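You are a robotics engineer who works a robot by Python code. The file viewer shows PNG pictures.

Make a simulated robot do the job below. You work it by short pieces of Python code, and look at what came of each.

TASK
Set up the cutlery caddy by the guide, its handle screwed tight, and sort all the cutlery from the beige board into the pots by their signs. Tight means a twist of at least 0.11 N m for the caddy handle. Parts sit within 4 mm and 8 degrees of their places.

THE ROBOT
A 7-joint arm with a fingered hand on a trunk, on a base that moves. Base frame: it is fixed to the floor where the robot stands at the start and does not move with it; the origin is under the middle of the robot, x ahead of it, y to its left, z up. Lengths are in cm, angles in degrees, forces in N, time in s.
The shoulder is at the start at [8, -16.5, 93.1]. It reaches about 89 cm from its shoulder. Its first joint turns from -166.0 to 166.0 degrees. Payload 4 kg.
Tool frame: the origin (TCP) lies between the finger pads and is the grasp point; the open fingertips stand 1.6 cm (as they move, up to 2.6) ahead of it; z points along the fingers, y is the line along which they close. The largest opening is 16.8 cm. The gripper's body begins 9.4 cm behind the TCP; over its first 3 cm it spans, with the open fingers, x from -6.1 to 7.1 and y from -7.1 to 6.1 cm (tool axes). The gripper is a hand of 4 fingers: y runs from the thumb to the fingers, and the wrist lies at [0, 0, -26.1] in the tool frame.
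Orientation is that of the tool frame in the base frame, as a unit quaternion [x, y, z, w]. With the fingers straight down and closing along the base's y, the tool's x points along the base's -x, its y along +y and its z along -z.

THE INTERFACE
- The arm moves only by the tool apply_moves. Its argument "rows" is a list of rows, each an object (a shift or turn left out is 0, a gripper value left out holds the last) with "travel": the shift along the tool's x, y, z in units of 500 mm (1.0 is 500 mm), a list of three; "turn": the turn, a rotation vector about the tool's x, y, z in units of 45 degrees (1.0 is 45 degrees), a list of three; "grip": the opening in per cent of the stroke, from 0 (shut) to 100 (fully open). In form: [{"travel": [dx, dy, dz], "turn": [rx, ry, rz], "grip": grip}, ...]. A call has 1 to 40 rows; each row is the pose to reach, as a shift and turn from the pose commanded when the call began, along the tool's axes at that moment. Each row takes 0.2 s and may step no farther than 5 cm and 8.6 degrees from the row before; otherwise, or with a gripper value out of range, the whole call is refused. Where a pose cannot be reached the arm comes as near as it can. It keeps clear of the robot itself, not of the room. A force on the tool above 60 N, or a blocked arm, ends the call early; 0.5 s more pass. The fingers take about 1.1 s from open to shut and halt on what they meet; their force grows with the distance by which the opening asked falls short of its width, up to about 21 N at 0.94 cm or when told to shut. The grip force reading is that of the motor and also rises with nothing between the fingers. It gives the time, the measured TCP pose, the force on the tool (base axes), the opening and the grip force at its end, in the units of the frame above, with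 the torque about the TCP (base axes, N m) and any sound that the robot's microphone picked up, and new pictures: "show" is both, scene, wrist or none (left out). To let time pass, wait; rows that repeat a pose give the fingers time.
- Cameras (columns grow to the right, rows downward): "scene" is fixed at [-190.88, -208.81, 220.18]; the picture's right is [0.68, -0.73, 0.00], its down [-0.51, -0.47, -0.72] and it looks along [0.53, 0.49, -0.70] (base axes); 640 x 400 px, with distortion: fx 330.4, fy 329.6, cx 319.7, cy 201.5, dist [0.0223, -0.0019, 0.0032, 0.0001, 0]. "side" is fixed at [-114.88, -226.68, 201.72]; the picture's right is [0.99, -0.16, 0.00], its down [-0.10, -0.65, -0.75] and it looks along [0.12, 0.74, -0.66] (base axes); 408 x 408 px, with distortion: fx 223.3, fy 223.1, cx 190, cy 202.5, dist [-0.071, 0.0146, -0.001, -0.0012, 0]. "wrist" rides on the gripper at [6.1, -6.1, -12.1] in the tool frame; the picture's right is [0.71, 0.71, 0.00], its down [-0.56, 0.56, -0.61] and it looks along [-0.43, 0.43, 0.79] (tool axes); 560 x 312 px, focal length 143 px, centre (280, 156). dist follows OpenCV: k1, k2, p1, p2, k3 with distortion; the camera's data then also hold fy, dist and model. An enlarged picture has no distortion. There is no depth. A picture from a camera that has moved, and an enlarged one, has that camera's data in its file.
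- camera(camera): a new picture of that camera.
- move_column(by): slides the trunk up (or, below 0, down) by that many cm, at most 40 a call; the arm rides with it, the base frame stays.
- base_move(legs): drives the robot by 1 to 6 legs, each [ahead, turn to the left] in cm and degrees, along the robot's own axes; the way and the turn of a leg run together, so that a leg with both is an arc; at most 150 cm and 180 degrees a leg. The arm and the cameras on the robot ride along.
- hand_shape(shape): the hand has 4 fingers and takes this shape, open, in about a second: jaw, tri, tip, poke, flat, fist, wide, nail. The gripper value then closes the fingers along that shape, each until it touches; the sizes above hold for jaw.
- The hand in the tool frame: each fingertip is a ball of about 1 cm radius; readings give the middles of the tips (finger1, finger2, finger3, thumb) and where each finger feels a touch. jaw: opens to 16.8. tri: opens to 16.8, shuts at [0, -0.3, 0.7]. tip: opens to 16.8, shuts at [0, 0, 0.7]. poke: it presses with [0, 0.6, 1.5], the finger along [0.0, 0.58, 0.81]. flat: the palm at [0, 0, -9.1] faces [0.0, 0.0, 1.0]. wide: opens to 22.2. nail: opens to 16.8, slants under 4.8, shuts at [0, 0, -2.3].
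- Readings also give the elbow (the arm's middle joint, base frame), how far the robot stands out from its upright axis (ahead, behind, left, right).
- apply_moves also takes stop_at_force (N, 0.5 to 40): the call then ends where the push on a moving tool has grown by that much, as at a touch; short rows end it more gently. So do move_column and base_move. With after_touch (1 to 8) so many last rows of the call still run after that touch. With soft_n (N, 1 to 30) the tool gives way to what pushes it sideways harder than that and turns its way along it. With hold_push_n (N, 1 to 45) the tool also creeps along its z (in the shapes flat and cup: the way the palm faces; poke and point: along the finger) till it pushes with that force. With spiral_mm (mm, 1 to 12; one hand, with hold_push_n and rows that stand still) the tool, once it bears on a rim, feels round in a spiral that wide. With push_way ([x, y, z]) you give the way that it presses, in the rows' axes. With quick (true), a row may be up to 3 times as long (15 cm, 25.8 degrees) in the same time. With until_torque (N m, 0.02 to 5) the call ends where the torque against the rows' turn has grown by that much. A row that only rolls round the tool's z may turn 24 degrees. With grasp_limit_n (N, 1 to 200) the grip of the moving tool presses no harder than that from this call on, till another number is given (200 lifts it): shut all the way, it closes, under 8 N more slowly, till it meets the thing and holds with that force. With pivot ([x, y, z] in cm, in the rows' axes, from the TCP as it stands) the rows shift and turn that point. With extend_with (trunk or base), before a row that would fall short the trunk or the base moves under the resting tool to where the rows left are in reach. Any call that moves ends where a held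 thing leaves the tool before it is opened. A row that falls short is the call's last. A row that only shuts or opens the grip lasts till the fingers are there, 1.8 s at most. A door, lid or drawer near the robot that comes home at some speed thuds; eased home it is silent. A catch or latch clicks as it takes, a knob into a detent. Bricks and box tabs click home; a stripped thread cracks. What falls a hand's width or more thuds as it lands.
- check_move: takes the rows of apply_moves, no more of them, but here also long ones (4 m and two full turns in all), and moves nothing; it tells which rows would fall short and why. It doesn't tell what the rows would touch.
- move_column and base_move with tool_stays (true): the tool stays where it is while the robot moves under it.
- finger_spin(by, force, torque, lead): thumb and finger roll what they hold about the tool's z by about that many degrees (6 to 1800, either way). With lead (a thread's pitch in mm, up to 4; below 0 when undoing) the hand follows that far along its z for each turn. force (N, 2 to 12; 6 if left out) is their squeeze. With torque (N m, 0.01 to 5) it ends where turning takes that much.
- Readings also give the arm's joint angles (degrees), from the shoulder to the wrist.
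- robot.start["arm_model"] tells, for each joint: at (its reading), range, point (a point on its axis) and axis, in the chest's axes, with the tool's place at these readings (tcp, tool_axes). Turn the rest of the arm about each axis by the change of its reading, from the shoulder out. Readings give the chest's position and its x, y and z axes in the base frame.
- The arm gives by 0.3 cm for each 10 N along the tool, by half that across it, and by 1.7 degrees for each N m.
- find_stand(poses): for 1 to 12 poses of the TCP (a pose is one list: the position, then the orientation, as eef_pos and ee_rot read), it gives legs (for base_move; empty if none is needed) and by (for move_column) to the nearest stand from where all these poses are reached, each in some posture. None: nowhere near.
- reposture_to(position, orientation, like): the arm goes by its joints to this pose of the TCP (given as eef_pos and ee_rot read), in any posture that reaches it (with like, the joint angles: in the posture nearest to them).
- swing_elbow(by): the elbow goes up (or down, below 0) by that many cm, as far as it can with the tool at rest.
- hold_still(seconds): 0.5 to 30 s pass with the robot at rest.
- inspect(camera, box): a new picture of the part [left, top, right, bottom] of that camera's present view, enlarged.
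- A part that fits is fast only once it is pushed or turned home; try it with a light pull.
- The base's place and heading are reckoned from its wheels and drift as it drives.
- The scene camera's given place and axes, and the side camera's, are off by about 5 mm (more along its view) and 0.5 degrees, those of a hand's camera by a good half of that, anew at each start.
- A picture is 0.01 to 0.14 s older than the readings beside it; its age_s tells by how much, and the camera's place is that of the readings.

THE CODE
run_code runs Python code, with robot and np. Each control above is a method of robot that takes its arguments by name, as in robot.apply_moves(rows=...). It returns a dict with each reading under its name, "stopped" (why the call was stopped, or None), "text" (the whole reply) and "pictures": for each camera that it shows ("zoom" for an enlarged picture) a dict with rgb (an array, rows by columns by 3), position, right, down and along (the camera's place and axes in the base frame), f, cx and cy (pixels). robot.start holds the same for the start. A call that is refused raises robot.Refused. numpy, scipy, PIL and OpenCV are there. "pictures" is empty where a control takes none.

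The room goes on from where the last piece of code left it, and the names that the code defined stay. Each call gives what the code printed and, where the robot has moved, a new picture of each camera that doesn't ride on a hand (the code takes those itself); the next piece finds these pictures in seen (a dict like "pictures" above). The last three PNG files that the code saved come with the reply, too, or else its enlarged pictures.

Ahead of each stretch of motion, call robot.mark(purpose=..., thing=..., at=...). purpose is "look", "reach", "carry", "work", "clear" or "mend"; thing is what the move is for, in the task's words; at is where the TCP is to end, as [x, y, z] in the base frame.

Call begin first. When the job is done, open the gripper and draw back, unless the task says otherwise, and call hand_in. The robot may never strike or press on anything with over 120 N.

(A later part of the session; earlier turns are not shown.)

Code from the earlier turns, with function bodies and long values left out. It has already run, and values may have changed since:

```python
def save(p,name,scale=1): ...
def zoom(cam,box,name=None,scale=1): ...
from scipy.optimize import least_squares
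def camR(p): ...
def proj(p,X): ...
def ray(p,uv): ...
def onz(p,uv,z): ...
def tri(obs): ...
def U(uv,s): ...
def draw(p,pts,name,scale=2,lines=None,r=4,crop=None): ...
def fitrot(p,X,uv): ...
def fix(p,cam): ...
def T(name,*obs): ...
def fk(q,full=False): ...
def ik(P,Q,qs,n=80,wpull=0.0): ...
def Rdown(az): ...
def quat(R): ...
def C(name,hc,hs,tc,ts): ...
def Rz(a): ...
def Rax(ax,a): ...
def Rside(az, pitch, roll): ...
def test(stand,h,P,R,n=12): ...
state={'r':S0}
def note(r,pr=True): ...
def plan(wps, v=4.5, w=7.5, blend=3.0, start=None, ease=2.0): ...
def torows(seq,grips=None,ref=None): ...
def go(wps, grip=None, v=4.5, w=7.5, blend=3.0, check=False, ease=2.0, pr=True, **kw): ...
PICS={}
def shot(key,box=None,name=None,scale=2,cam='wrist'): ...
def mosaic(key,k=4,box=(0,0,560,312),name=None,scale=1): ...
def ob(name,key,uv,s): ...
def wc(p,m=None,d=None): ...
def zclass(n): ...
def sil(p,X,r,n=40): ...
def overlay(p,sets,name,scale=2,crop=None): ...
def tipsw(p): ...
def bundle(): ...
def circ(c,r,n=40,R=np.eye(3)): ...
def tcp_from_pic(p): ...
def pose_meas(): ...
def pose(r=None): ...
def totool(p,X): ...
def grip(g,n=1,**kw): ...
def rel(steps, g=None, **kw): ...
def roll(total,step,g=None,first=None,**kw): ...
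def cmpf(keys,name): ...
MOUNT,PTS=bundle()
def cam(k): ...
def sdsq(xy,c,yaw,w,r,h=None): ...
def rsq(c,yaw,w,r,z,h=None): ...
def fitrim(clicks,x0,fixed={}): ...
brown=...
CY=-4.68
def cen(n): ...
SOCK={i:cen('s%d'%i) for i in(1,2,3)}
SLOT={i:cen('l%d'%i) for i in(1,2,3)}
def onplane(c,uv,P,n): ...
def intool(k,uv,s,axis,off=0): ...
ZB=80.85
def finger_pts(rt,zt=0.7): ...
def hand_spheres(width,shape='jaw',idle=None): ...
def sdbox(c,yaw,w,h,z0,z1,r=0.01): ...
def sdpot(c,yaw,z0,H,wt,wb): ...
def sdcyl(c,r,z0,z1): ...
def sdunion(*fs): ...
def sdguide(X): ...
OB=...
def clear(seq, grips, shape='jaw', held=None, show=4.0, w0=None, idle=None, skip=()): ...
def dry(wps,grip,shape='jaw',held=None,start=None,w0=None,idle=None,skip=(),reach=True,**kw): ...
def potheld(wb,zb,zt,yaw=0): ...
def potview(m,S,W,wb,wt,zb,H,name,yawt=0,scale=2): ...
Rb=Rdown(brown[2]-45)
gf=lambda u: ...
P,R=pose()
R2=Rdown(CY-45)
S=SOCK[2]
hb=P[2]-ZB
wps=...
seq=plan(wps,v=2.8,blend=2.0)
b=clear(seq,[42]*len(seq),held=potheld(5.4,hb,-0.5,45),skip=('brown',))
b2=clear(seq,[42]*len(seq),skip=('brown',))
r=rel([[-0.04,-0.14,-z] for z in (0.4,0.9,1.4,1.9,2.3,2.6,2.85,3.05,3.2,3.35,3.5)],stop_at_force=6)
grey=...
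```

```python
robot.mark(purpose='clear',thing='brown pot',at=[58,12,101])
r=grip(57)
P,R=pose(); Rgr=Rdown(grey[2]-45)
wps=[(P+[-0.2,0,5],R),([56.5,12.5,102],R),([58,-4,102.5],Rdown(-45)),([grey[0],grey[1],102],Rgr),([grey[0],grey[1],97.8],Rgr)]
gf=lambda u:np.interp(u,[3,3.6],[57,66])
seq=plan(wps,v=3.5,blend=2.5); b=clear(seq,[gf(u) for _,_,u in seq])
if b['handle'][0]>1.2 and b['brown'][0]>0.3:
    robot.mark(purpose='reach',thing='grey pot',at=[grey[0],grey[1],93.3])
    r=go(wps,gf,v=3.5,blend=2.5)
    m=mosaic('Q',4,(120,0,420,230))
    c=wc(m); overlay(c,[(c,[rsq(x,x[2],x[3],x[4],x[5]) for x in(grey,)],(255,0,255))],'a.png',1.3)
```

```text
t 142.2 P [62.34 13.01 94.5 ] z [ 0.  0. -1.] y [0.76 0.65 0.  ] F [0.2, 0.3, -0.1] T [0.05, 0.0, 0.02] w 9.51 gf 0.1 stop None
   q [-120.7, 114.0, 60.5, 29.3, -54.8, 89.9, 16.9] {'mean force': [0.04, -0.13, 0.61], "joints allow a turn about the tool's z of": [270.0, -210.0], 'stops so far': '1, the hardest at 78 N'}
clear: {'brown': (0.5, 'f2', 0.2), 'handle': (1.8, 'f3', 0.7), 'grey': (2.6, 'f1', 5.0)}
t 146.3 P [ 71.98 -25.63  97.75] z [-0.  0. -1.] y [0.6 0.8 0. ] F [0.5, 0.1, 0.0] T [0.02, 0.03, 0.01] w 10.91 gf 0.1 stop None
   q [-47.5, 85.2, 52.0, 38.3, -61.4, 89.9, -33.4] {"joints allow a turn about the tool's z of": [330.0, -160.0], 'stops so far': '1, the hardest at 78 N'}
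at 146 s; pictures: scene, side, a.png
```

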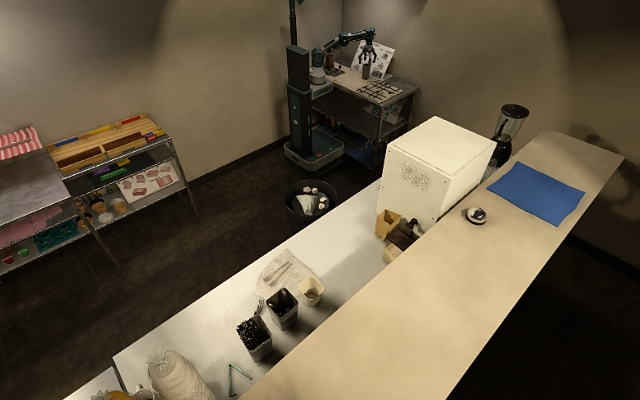

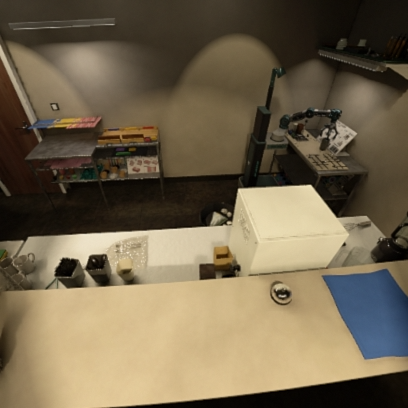

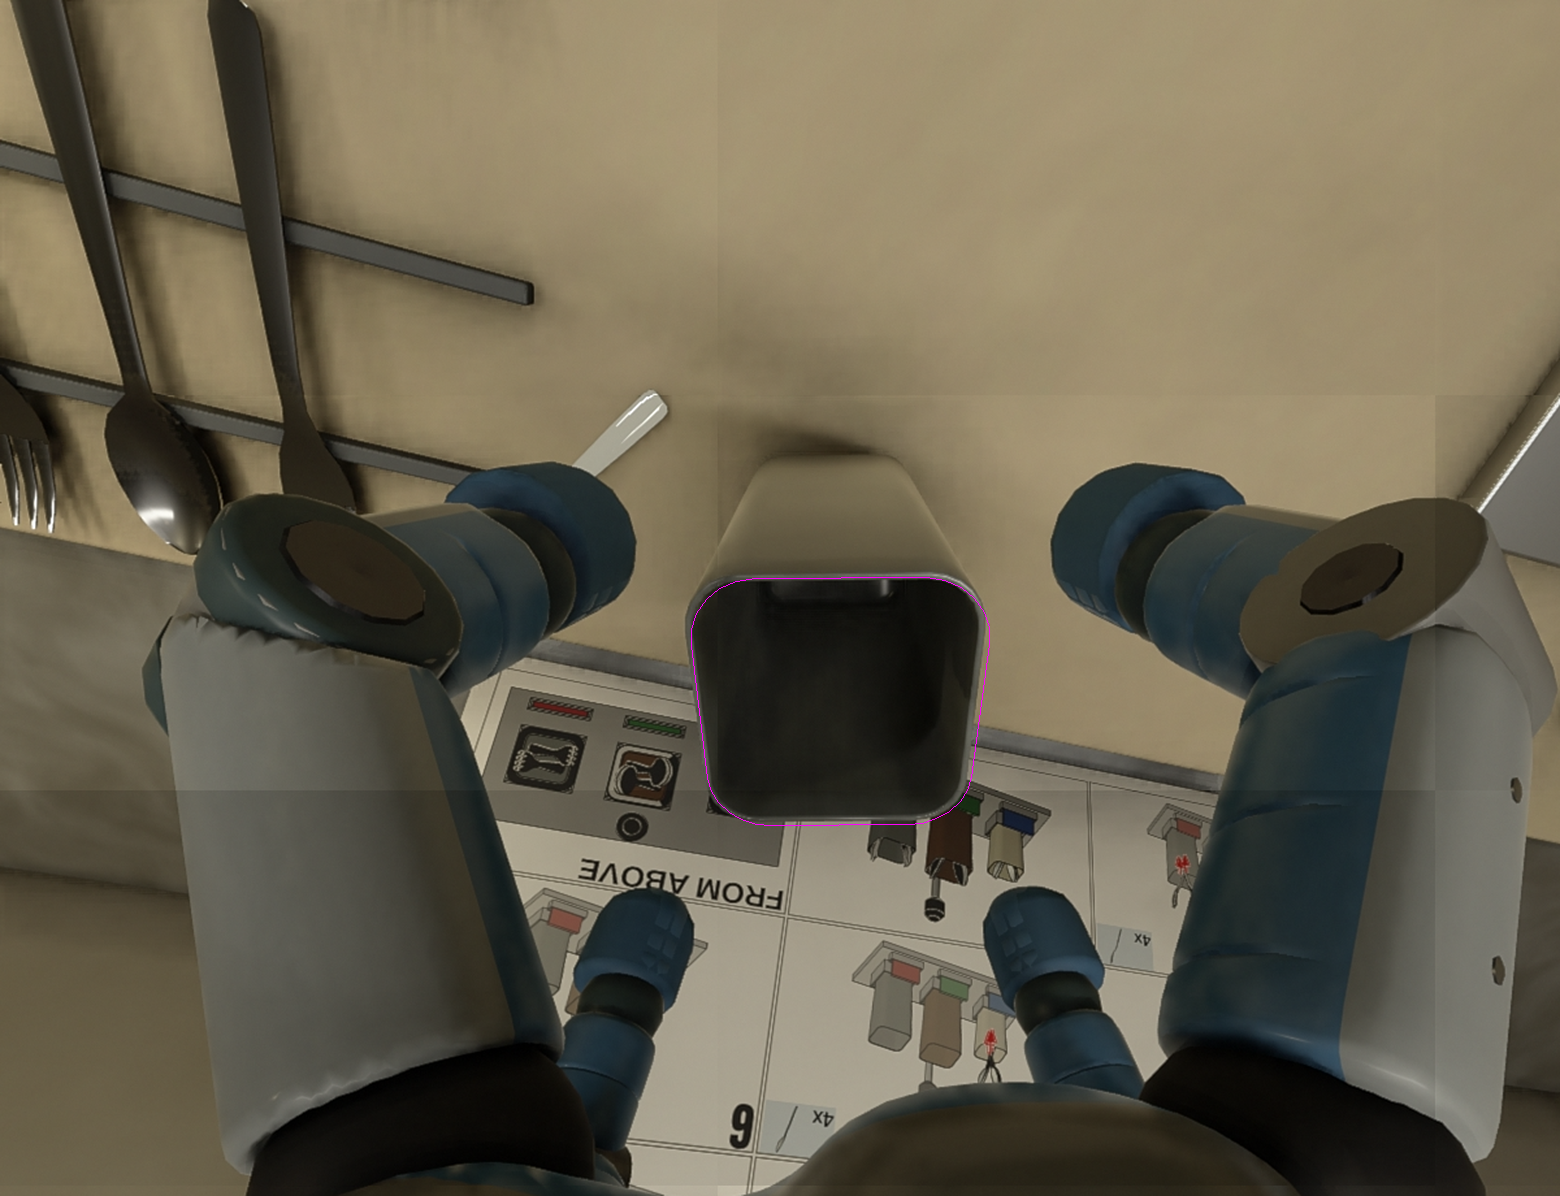

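```python
mosaic('Qw',3,(0,0,280,160))
r=go([([71.9,-25.72,93.35],Rgr)],60,v=2.5)
r=grip(0,grasp_limit_n=8); print(r['fingertips'],pose()[0])
P,R=pose(); R2=Rdown(CY-45); S=SOCK[3]; hb=P[2]-ZB
wps=[(P+[-0.7,0.7,5.8],Rgr),([S[0]-0.2,S[1]-1.2,99.2],R2),([S[0],S[1],85.1+hb],R2)]
seq=plan(wps,v=3.5,blend=2.0); b=clear(seq,[42]*len(seq),held=potheld(5.4,hb,-0.5,45),skip=('grey',))
if r['width']>6 and b['handle'][0]>1.3 and b['brown'][0]>1 and b['sockets'][0]>0.4:
    robot.mark(purpose='carry',thing='grey pot',at=[S[0],S[1],82+hb])
    r=go(wps,v=3.5,blend=2.0)
    m=mosaic('R',6,(235,65,328,200))
    potview(m,S,6.68,5.4,6.6,hb,13.45,'a.png',45,scale=1.5)
    mosaic('Rw',4,(140,0,440,120),name='b.png',scale=1.3)
```

```text
t 147.4 P [ 71.7  -25.65  93.37] z [-0.   -0.01 -1.  ] y [ 0.6   0.8  -0.01] F [-0.2, -0.6, -0.2] T [0.0, -0.03, 0.0] w 9.94 gf 0.0 stop None
   q [-54.3, 92.1, 63.1, 26.6, -64.2, 90.5, -31.2] {"joints allow a turn about the tool's z of": [260.0, -160.0], 'stops so far': '1, the hardest at 78 N'}
t 149.2 P [ 71.69 -25.64  93.36] z [-0.   -0.01 -1.  ] y [ 0.6   0.8  -0.01] F [0.0, 0.4, -0.4] T [-0.02, -0.02, 0.0] w 6.91 gf 8.1 stop None
   q [-54.3, 92.1, 63.1, 26.6, -64.2, 90.5, -31.2] {'mean force': [0.02, 0.04, 0.08], 'touch': [[3.66, -0.02, 0.7], [0.0, 3.7, 0.61], [-3.75, 0.0, 0.63], [-0.03, -3.63, 0.57]], "joints allow a turn about the tool's z of": [260.0, -160.0], 'stops so far': '1, the hardest at 78 N'}
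[[4.42, 0.08, 0.67], [0.05, 4.43, 0.73], [-4.38, 0.02, 0.73], [0.07, -4.43, 0.62]] [ 71.8  -25.77  93.42]
clear: {'sockets': (0.6, 'held', 3.0), 'board': (1.0, 'held', 0.2), 'handle': (2.0, 'f2', 3.0), 'brown': (2.9, 'f2', 3.0), 'plate': (3.1, 'held', 3.0), 'slots': (3.3, 'held', 3.0)}
t 152.4 P [61.53  3.02 97.65] z [-0.    0.01 -1.  ] y [0.76 0.65 0.  ] F [-0.5, -0.1, -0.1] T [0.0, 0.01, -0.01] w 6.9 gf 8.1 stop None
   q [-117.5, 123.6, 52.1, 38.2, -60.7, 89.7, 10.1] {'touch': [[3.67, -0.09, 0.62], [-0.02, 3.68, 0.67], [-3.77, -0.03, 0.6], [0.02, -3.63, 0.66]], "joints allow a turn about the tool's z of": [290.0, -200.0], 'stops so far': '1, the hardest at 78 N'}
tcp [61.46  3.16 97.72] target [61.56  2.99 84.42]
at 152 s; pictures: scene, side, a.png, b.png
```

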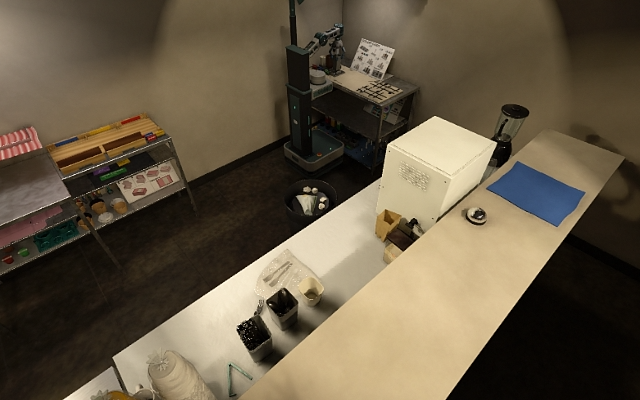

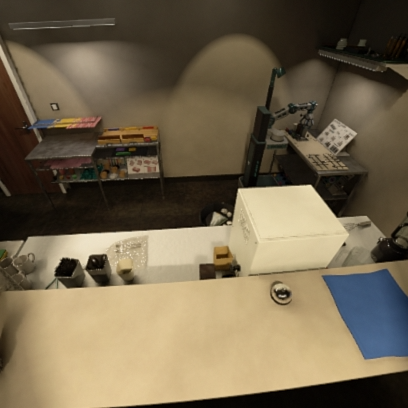

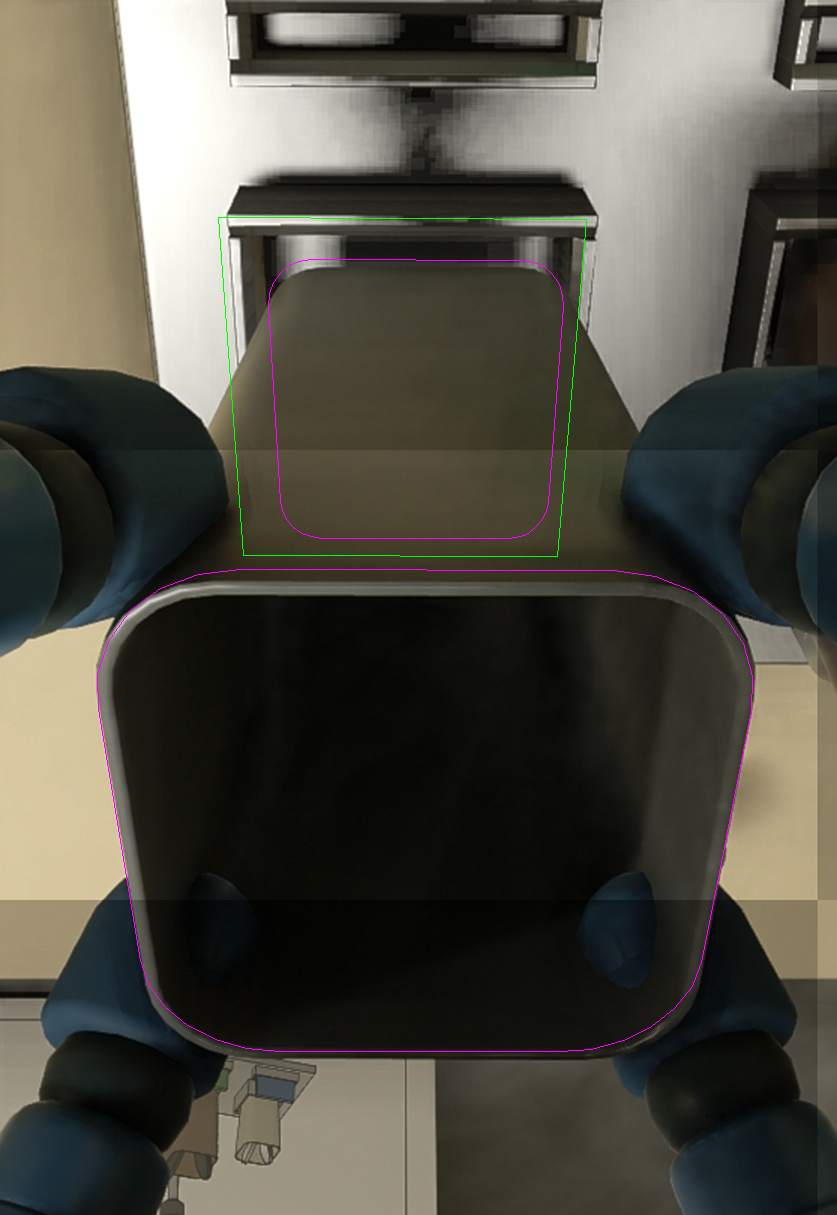

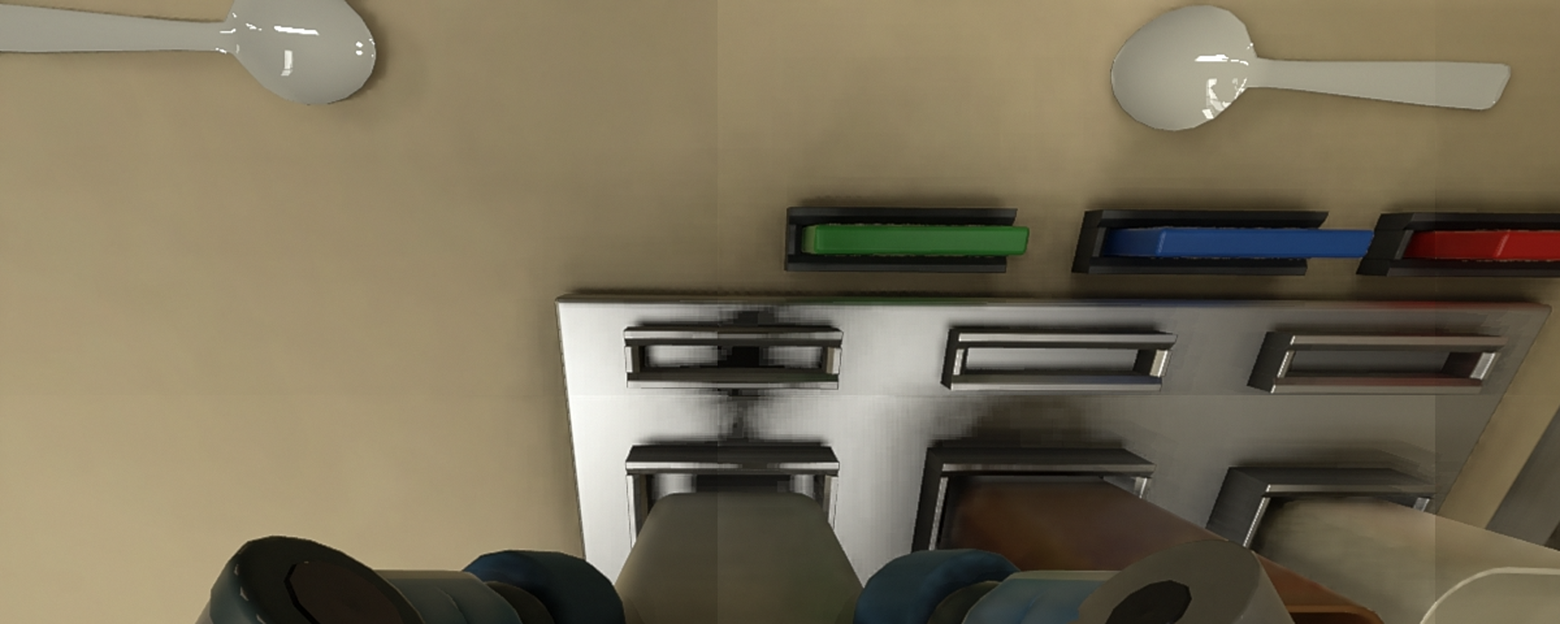

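```python
r=rel([[0.02,-0.03,-z] for z in (0.5,1.0,1.5,2.0,2.4,2.7,2.95,3.15,3.3,3.45,3.6)],stop_at_force=6)
print(pose()[0],'expected z',82+hb)
OB['grey']=sdpot(SOCK[3],CY,82,13.45,6.6,5.4)
m=mosaic('Sw',5,(240,0,480,90),name='a.png',scale=1.4)
```

```text
t 155.1 P [61.5   3.01 94.58] z [-0.    0.01 -1.  ] y [0.76 0.65 0.  ] F [0.3, -0.4, 1.1] T [0.0, 0.01, 0.02] w 6.89 gf 8.4 stop stopped in row 11: the force on the tool changed by as much as was asked; the commanded pose now lies on the row's line, as far along as the tool got
   q [-122.9, 128.1, 59.7, 30.6, -62.1, 89.7, 12.4] {'touch': [[3.7, 0.02, 0.6], [-0.02, 3.7, 0.64], [-3.72, 0.01, 0.56], [0.04, -3.6, 0.57]], "joints allow a turn about the tool's z of": [60.0, -200.0], 'stops so far': '1, the hardest at 78 N', 'stopped in row 11': "the force on the tool changed by as much as was asked; the commanded pose now lies on the row's line, as far along as the tool got"}
[61.49  2.91 94.59] expected z 94.56564364116775
at 155 s; pictures: scene, side, a.png
```

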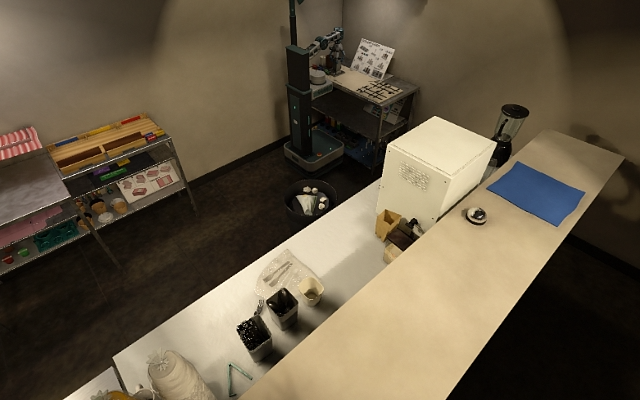

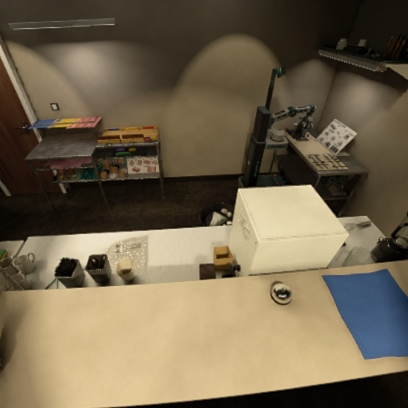

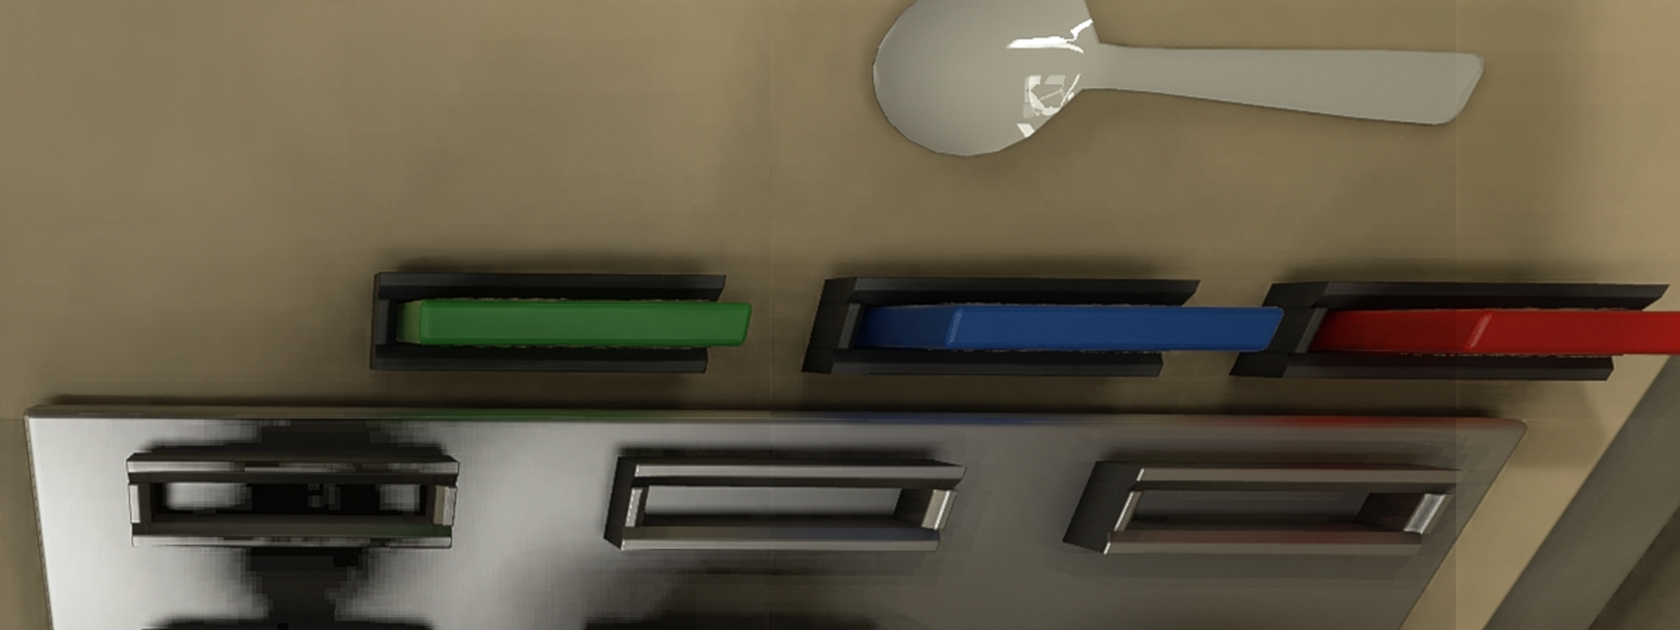

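```python
def regist(k,clicks,s):
    # small pose correction of a wrist picture from known points
    p=PICS[k]; X=np.array([PTS[n] for n in clicks]); uv=np.array([U(v,s) for v in clicks.values()])
    f=lambda d: np.r_[((proj(wc(p,d=d),X)-uv)/1.0).ravel(),d[:3]/0.08,d[3:]/0.15]
    d=least_squares(f,np.zeros(6),loss='soft_l1').x; p['d']=d; print(k,'pose corr',d)
regist('Sw',dict(l3_nr=(127,459),l3_nl=(459,461),l3_fr=(133,547),l3_fl=(452,548),l2_nr=(637,464),l2_nl=(966,466),l2_fr=(620,550),l2_fl=(937,551),l1_nr=(1143,468),l1_nl=(1462,471),l1_fr=(1105,554),l1_fl=(1417,556),base_nr=(26,414)),1.4)
def T2(*obs):
    X,e=tri([(cam(k),U(uv,s)) for k,uv,s in obs]); return X,e
SG={}
for nm,cs in dict(green=[((717,89),(420,300)),((980,231),(751,304)),((965,268),(742,346)),((702,123),(419,345))],blue=[((1137,318),(958,307)),((1361,440),(1283,309)),((1341,470),(1266,351)),((1115,349),(944,349))],red=[((1497,513),(1487,312)),((1473,542),(1467,353))]).items():
    SG[nm]=np.array([T2(('B6',a,1.5),('Sw',b,1.4))[0] for a,b in cs]); print(nm,SG[nm],SG[nm].mean(0))
for nm,cs in dict(green=[(420,300),(751,304),(742,346),(419,345)],blue=[(958,307),(1283,309),(1266,351),(944,349)],red=[(1487,312),(1467,353)]).items():
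    X=np.array([onz(cam('Sw'),U(uv,1.4),85.4) for uv in cs]); print(nm,X,X.mean(0))
print([onz(cam('G6'),U(uv,1.5),85.4) for uv in((914,1258),(836,1397),(820,1394))])
```

```text
Sw pose corr [ 0.03  0.    0.07  0.01 -0.03  0.06]
green [[52.59  5.82 85.01]
 [53.05 11.27 85.21]
 [53.6  11.23 85.26]
 [53.18  5.69 85.74]] [53.1  8.5 85.3]
blue [[53.33 14.85 85.04]
 [53.77 20.28 85.12]
 [54.32 20.07 85.38]
 [53.89 14.58 85.41]] [53.83 17.45 85.24]
red [[54.05 23.85 85.03]
 [54.61 23.58 85.31]] [54.33 23.71 85.17]
green [[52.59  5.73 85.4 ]
 [53.05 11.19 85.4 ]
 [53.6  11.16 85.4 ]
 [53.19  5.72 85.4 ]] [53.11  8.45 85.4 ]
blue [[53.34 14.63 85.4 ]
 [53.76 20.05 85.4 ]
 [54.32 20.06 85.4 ]
 [53.89 14.58 85.4 ]] [53.83 17.33 85.4 ]
red [[54.05 23.47 85.4 ]
 [54.6  23.49 85.4 ]] [54.33 23.48 85.4 ]
[array([54.19, 23.64, 85.4 ]), array([54.69, 28.93, 85.4 ]), array([55.2 , 28.86, 85.4 ])]
at 155 s; pictures: none, as the robot has not moved
```

```python
ex=Rz(CY)[:,0]; ey=Rz(CY)[:,1]; ez=np.array([0,0,1.])
SIGN={'green':np.array([53.11,8.47,85.3]),'blue':np.array([53.83,17.40,85.3]),'red':np.array([54.56,26.33,85.3])}; DEST={'green':2,'blue':1,'red':3}
for k,v in SIGN.items(): OB[k]=sdbox(v,CY,0.6,5.5,80,85.3)
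OB['sholders']=sdunion(*[sdbox(v,CY,1.45,6.5,80,82.3) for v in SIGN.values()])
OB['tsp2']=sdunion(sdbox([49.4,15.6],CY,2.4,3.6,80,81.9),sdbox([49.8,20.5],CY,1.0,8,80,81.6))
def Rsign(t): return Rax(ey,-t)@Rdown(CY-45)
def signtcp(X,R,r=4.95): return np.array(X)-R@np.array([-r/2,r/2,0.7])
for t in(12,18,24):
    R=Rsign(t); print('tilt',t)
    for k in SIGN:
        Pp=signtcp(SIGN[k]-[0,0,0.85],R); Pd=signtcp([*SLOT[DEST[k]][:2],85.6],R)
        print(k,'pick ',end=''); clear([(Pp,R,0)],[58],w0=9.7,skip=(k,),show=1.5)
        print(k,'place ',end=''); clear([(Pd,R,0)],[58],w0=9.7,skip=(k,),show=1.5)
    OB['g2']=sdbox(SLOT[2],CY,0.6,5.5,82,86.45); print('blue pick with green placed',end=' '); clear([(signtcp(SIGN['blue']-[0,0,0.85],R),R,0)],[58],w0=9.7,skip=('blue','green'),show=1.5); del OB['g2']
R=Rsign(18); P,R0c=pose()
seqs=[(P+[0,0,6],R0c),([50,6,98],R)]+[(signtcp(X,R),R) for X in (SIGN['green']+[0,0,4],SIGN['green']-[0,0,0.85],[*SLOT[2][:2],88],[*SLOT[2][:2],85.6],SIGN['blue']-[0,0,0.85],[*SLOT[1][:2],85.6],SIGN['red']-[0,0,0.85],[*SLOT[3][:2],85.6])]
print(robot.check_move(rows=torows(seqs))['text'])
```

```text
tilt 12
green pick clear: {'blue': (0.8, 'f2', 0), 'slots': (0.9, 'f2', 0), 'board': (1.0, 'f1', 0), 'tsp2': (1.3, 'f1', 0), 'sholders': (1.4, 'f2', 0)}
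green place clear: {'tsp2': (1.2, 'f1', 0), 'slots': (1.4, 'f2', 0)}
blue pick clear: {'green': (0.7, 'f3', 0), 'red': (0.8, 'f2', 0), 'slots': (0.9, 'f2', 0), 'board': (1.0, 'f1', 0), 'tsp2': (1.1, 'th', 0), 'sholders': (1.4, 'f3', 0)}
blue place clear: {'slots': (1.4, 'f3', 0), 'tsp2': (1.4, 'th', 0)}
red pick clear: {'blue': (0.7, 'f3', 0), 'slots': (0.9, 'f3', 0), 'board': (1.0, 'f1', 0), 'sholders': (1.4, 'f3', 0)}
red place clear: {'slots': (1.4, 'f2', 0)}
blue pick with green placed clear: {'red': (0.8, 'f2', 0), 'g2': (0.8, 'f3', 0), 'slots': (0.9, 'f2', 0), 'board': (1.0, 'f1', 0), 'tsp2': (1.1, 'th', 0), 'sholders': (1.4, 'f3', 0)}
tilt 18
green pick clear: {'board': (0.2, 'f1', 0), 'blue': (0.7, 'f2', 0), 'tsp2': (0.9, 'f1', 0), 'slots': (1.0, 'f2', 0), 'sholders': (1.4, 'f2', 0)}
green place clear: {'tsp2': (0.5, 'f1', 0), 'board': (1.4, 'f1', 0), 'slots': (1.4, 'f2', 0)}
blue pick clear: {'board': (0.2, 'f1', 0), 'green': (0.7, 'f3', 0), 'red': (0.7, 'f2', 0), 'tsp2': (0.7, 'th', 0), 'slots': (1.0, 'f2', 0), 'sholders': (1.4, 'f2', 0)}
blue place clear: {'tsp2': (0.6, 'th', 0), 'board': (1.4, 'f1', 0), 'slots': (1.4, 'f2', 0)}
red pick clear: {'board': (0.2, 'f1', 0), 'blue': (0.7, 'f3', 0), 'slots': (1.0, 'f3', 0), 'sholders': (1.4, 'f2', 0), 'tsp2': (1.4, 'th', 0)}
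red place clear: {'board': (1.4, 'f1', 0), 'slots': (1.4, 'f2', 0)}
blue pick with green placed clear: {'board': (0.2, 'f1', 0), 'red': (0.7, 'f2', 0), 'tsp2': (0.7, 'th', 0), 'slots': (1.0, 'f2', 0), 'g2': (1.0, 'f3', 0), 'sholders': (1.4, 'f2', 0)}
tilt 24
green pick clear: {'board': (-0.5, 'f1', 0), 'tsp2': (0.7, 'f1', 0), 'blue': (0.8, 'f2', 0), 'slots': (1.0, 'f2', 0)}
green place clear: {'tsp2': (-0.1, 'f1', 0), 'board': (0.6, 'f1', 0)}
blue pick clear: {'board': (-0.5, 'f1', 0), 'tsp2': (0.4, 'th', 0), 'green': (0.8, 'f3', 0), 'red': (0.8, 'f2', 0), 'slots': (1.0, 'f2', 0)}
blue place clear: {'tsp2': (-0.1, 'th', 0), 'board': (0.6, 'f1', 0)}
red pick clear: {'board': (-0.5, 'f1', 0), 'blue': (0.8, 'f3', 0), 'slots': (1.0, 'f3', 0), 'tsp2': (1.1, 'th', 0)}
red place clear: {'board': (0.6, 'f1', 0)}
blue pick with green placed clear: {'board': (-0.5, 'f1', 0), 'tsp2': (0.4, 'th', 0), 'red': (0.8, 'f2', 0), 'slots': (1.0, 'f2', 0), 'g2': (1.0, 'f3', 0)}
would fall short: row 2, 3, 4, 5, 6, 7, 8, 9, 10 (row 2: joint 2, 5 at its end (1 is at the shoulder); short by 8.1 cm and 12.0 degrees; another posture of the arm reaches the last pose; with extend_with the robot looks for a place from which the rows are in reach)
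fingertips at the last pose, as now bent (base frame): [[49.6, 7.1, 83.5], [55.5, 6.6, 85.4], [55.0, 0.4, 85.5], [49.2, 1.0, 83.6]]
at 155 s; pictures: scene, side
```

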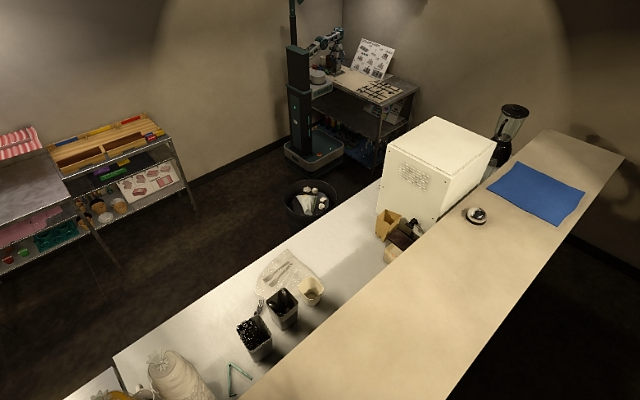

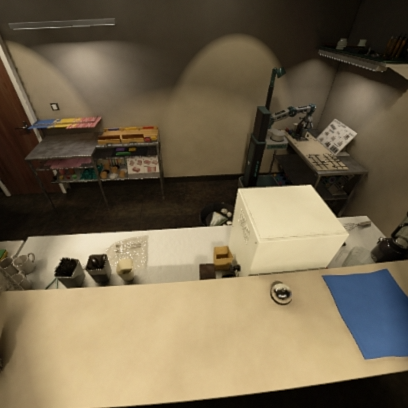

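```python
def chest():
    r=state['r']; return np.array(r['chest position']),np.array(r['chest axes']).T
def ikw(P,R,qs,**k):
    c,B=chest(); return ik(B.T@(np.array(P)-c),B.T@R,qs,**k)
def fkw(q):
    c,B=chest(); P,R,pts,_=fk(np.array(q,float),True); return c+B@P,B@R,c+pts@B.T
def track(seq,q):
    out=[]
    for P,R,*_ in seq: q,e=ikw(P,R,q); out.append(np.r_[q,e])
    return np.array(out)
qn=np.array(state['r']['joint angles']); print(fkw(qn)[0],pose()[0])
RS=Rsign(12)
Pup=np.array([59.5,3.1,102.0]); qup=track(plan([(pose()[0]+[0,0,5],R0c),(Pup,R0c)]),qn)[-1]; print(qup)
Ppre=signtcp(SIGN['green']+[0,0,11],RS); print(Ppre)
ql,e=ikw(Ppre,RS,[-105,105,-15,120,0,60,-40]); print(ql,e)
js=[fkw(qup[:7]+t*(ql-qup[:7])) for t in np.linspace(0,1,15)]
print(np.array([j[0] for j in js])); clear([(j[0],j[1],i) for i,j in enumerate(js)],[57]*15,w0=9.6,show=8)
allp=plan([(signtcp(X,RS),RS) for X in (SIGN['green']-[0,0,0.85],[*SLOT[2][:2],85.6],SIGN['blue']-[0,0,0.85],[*SLOT[1][:2],85.6],SIGN['red']-[0,0,0.85],[*SLOT[3][:2],85.6])],start=(Ppre,RS))
print(track(allp,ql)[::2].round(0))
```

```text
[61.52  2.94 94.58] [61.49  2.91 94.59]
[-113.79  120.98   40.64   49.67  -60.34   89.59    8.61    0.  ]
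[49.55  8.76 96.26]
[-106.99   94.98   -4.17  125.27    3.82   47.12  -35.42] 0.00020299115736355512
[[ 59.5    3.1  102.  ]
 [ 59.22   5.13 102.13]
 [ 58.9    6.96 102.2 ]
 [ 58.54   8.57 102.19]
 [ 58.12   9.94 102.09]
 [ 57.64  11.05 101.89]
 [ 57.09  11.91 101.58]
 [ 56.47  12.49 101.16]
 [ 55.76  12.79 100.65]
 [ 54.96  12.81 100.04]
 [ 54.06  12.55  99.36]
 [ 53.07  12.01  98.62]
 [ 51.99  11.19  97.84]
 [ 50.81  10.1   97.04]
 [ 49.55   8.76  96.26]]
clear: {'handle': (2.4, 'f2', 3), 'grey': (2.5, 'f3', 12), 'brown': (2.8, 'f2', 12)}
[[-107.   95.   -3.  127.    4.   44.  -35.    0.]
 [-107.   95.    7.  133.    3.   29.  -34.    0.]
 [-107.   84.   17.  125.    5.   27.  -25.    0.]
 [-108.   73.   24.  115.    8.   32.  -15.    0.]
 [-109.   76.   22.  119.    8.   29.  -16.    0.]
 [-105.   88.   15.  128.    4.   25.  -29.    0.]
 [-101.   97.   11.  133.    1.   24.  -42.    0.]]
at 155 s; pictures: none, as the robot has not moved
```

```python
robot.mark(purpose='clear',thing='grey pot',at=[57,3.3,104])
r=grip(57)
P,R0c=pose(); wps=[(P+[0,0,5],R0c),([57,3.3,104],R0c)]
dry(wps,57,v=3.5,blend=2)
r=go(wps,57,v=3.5,blend=2)
qup=np.array(r['joint angles']); js=[fkw(qup+t*(ql-qup)) for t in np.linspace(0,1,15)]
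b=clear([(j[0],j[1],i) for i,j in enumerate(js)],[57]*15,w0=9.6,show=8)
if min(v[0] for v in b.values())>2.5:
    robot.mark(purpose='reach',thing='green SPOONS sign',at=list(signtcp(SIGN['green']-[0,0,0.85],RS)))
    r=note(robot.reposture_to(position=Ppre.tolist(),orientation=quat(RS),like=ql.tolist()))
    m=mosaic('T',4,(140,40,440,230),name='a.png',scale=1.3)
```

```text
t 156.3 P [61.51  2.95 94.66] z [-0.    0.01 -1.  ] y [0.76 0.65 0.  ] F [0.0, -0.6, 0.4] T [0.05, 0.0, -0.01] w 9.5 gf 0.1 stop None
   q [-122.7, 128.0, 59.7, 30.6, -62.1, 89.6, 12.2] {'mean force': [-0.21, 0.28, 0.55], "joints allow a turn about the tool's z of": [60.0, -200.0], 'stops so far': '1, the hardest at 78 N'}
clear: {'grey': (0.5, 'f1', 0.2), 'handle': (1.6, 'f2', 0.6), 'brown': (1.9, 'f2', 0.2)}
6 rows; every row is in reach
t 157.9 P [ 56.96   3.33 104.  ] z [-0.  0. -1.] y [0.76 0.65 0.  ] F [-0.6, 0.2, -0.4] T [0.04, -0.05, -0.03] w 9.49 gf 0.1 stop None
   q [-116.0, 123.1, 34.7, 55.5, -61.2, 89.6, 9.6] {"joints allow a turn about the tool's z of": [290.0, -200.0], 'stops so far': '1, the hardest at 78 N'}
clear: {'grey': (3.0, 'f3', 12), 'brown': (3.2, 'f2', 12), 'handle': (5.0, 'f2', 3)}
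t 160.3 P [49.65  8.74 96.17] z [ 0.21 -0.02 -0.98] y [0.74 0.65 0.15] F [0.2, -0.1, 0.4] T [-0.03, 0.04, -0.03] w 9.5 gf 0.0 stop None
   q [-113.8, 101.3, 0.0, 120.9, 4.1, 47.3, -35.2] {'stops so far': '1, the hardest at 78 N'}
at 160 s; pictures: scene, side, a.png
```

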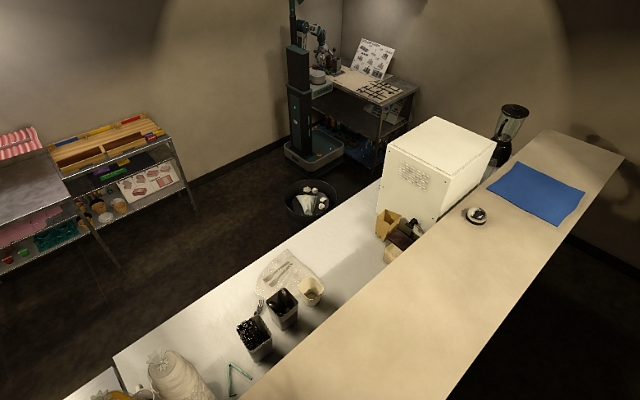

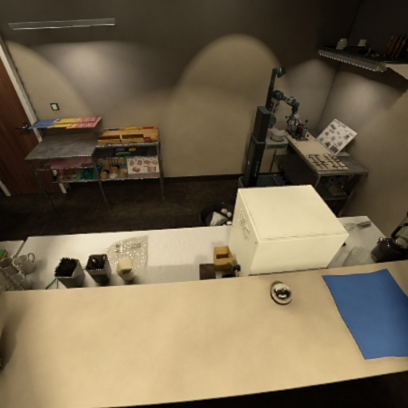

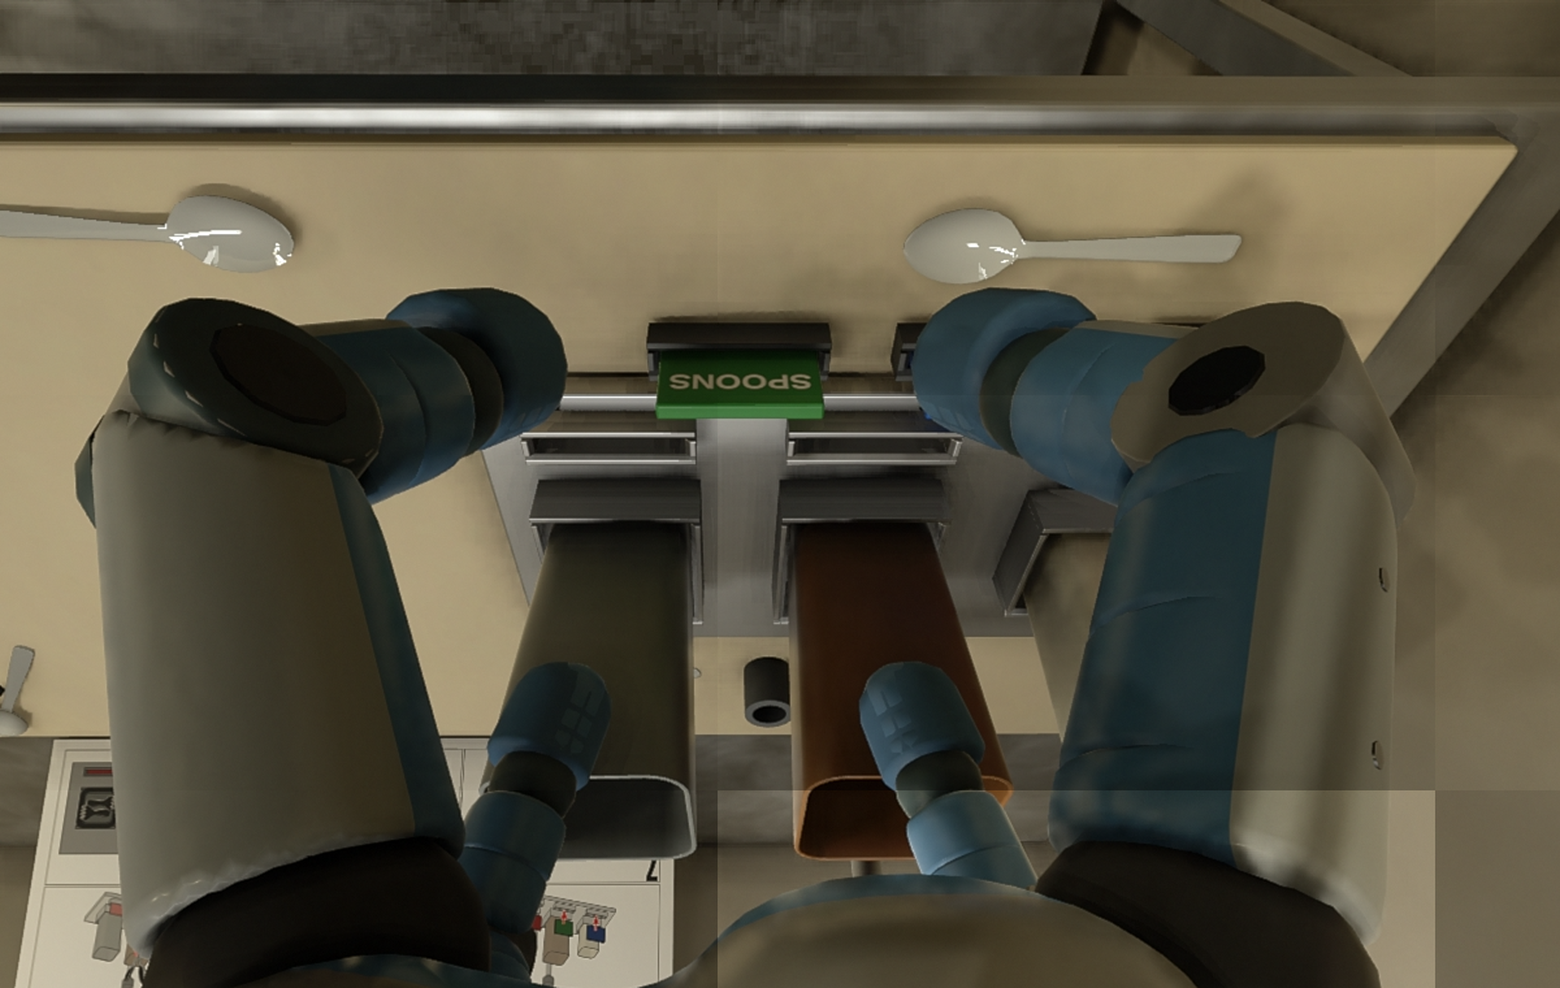

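```python
mosaic('T6',6,(300,60,393,112)); mosaic('T6b',6,(115,60,208,112))
c=cam('T')
for n,uv in dict(l3_nr=(521,435),l3_nl=(696,435),l2_nr=(788,435),l2_nl=(962,435),s3_nr=(529,519),s2_nr=(779,519)).items(): print(n,onz(c,U(uv,1.3),PTS[n][2])-PTS[n])
print('green far top',onz(c,U((657,418),1.3),85.3),onz(c,U((823,418),1.3),85.3))
Pg=signtcp(SIGN['green']-[0,0,0.85]+0.05*ex,RS); wps=[(Pg+[0,0,3],RS),(Pg,RS)]
dry(wps,58,v=2.5,blend=1)
r=go(wps,58,v=2.5,blend=1); print(r['fingertips'],pose()[0],Pg)
def signbox(c,z1,yaw=CY,w=5.5,t=0.58,h=4.45):
    a=rsq(c,yaw,t,0.001,z1,w);b=rsq(c,yaw,t,0.001,z1-h,w); return [a,b]+[np.array([a[i],b[i]]) for i in(0,7,14,21)]
m=mosaic('U',6,(230,150,330,225)); c=wc(m)
overlay(c,[(c,signbox(SIGN['green'],85.3),(255,0,255))],'a.png',2.5)
z=shot('sd15',[286,122,306,142],'b.png',2.5,cam='side')
```

```text
l3_nr [0.29 0.11 0.  ]
l3_nl [0.25 0.1  0.  ]
l2_nr [0.21 0.07 0.  ]
l2_nl [ 0.13 -0.01  0.  ]
s3_nr [0.21 0.02 0.  ]
s2_nr [ 0.15 -0.03  0.  ]
green far top [53.21  5.85 85.3 ] [53.63 11.37 85.3 ]
clear: {'green': (0.3, 'f3', 1.7), 'blue': (0.8, 'f2', 2.0), 'slots': (0.9, 'f2', 2.0), 'board': (1.0, 'f1', 2.0), 'tsp2': (1.3, 'f1', 2.0), 'sholders': (1.4, 'f2', 2.0), 'plate': (1.7, 'f2', 2.0), 'brown': (3.3, 'f2', 0.8), 'grey': (3.3, 'f3', 0.8), 'sockets': (3.9, 'f3', 2.0)}
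7 rows; every row is in reach
t 162.2 P [49.51  8.83 84.38] z [ 0.21 -0.02 -0.98] y [0.75 0.65 0.14] F [-0.5, -0.6, -0.9] T [-0.03, 0.0, 0.01] w 9.61 gf 0.0 stop None
   q [-111.8, 99.5, 15.2, 130.5, 3.0, 22.6, -33.6] {"joints allow a turn about the tool's z of": [200.0, -140.0], 'stops so far': '1, the hardest at 78 N'}
[[5.85, 0.08, 0.64], [0.0, 5.83, 0.63], [-5.76, -0.01, 0.71], [-0.01, -5.78, 0.63]] [49.44  8.73 84.3 ] [49.6   8.76 84.41]
at 162 s; pictures: scene, side, a.png, b.png
```

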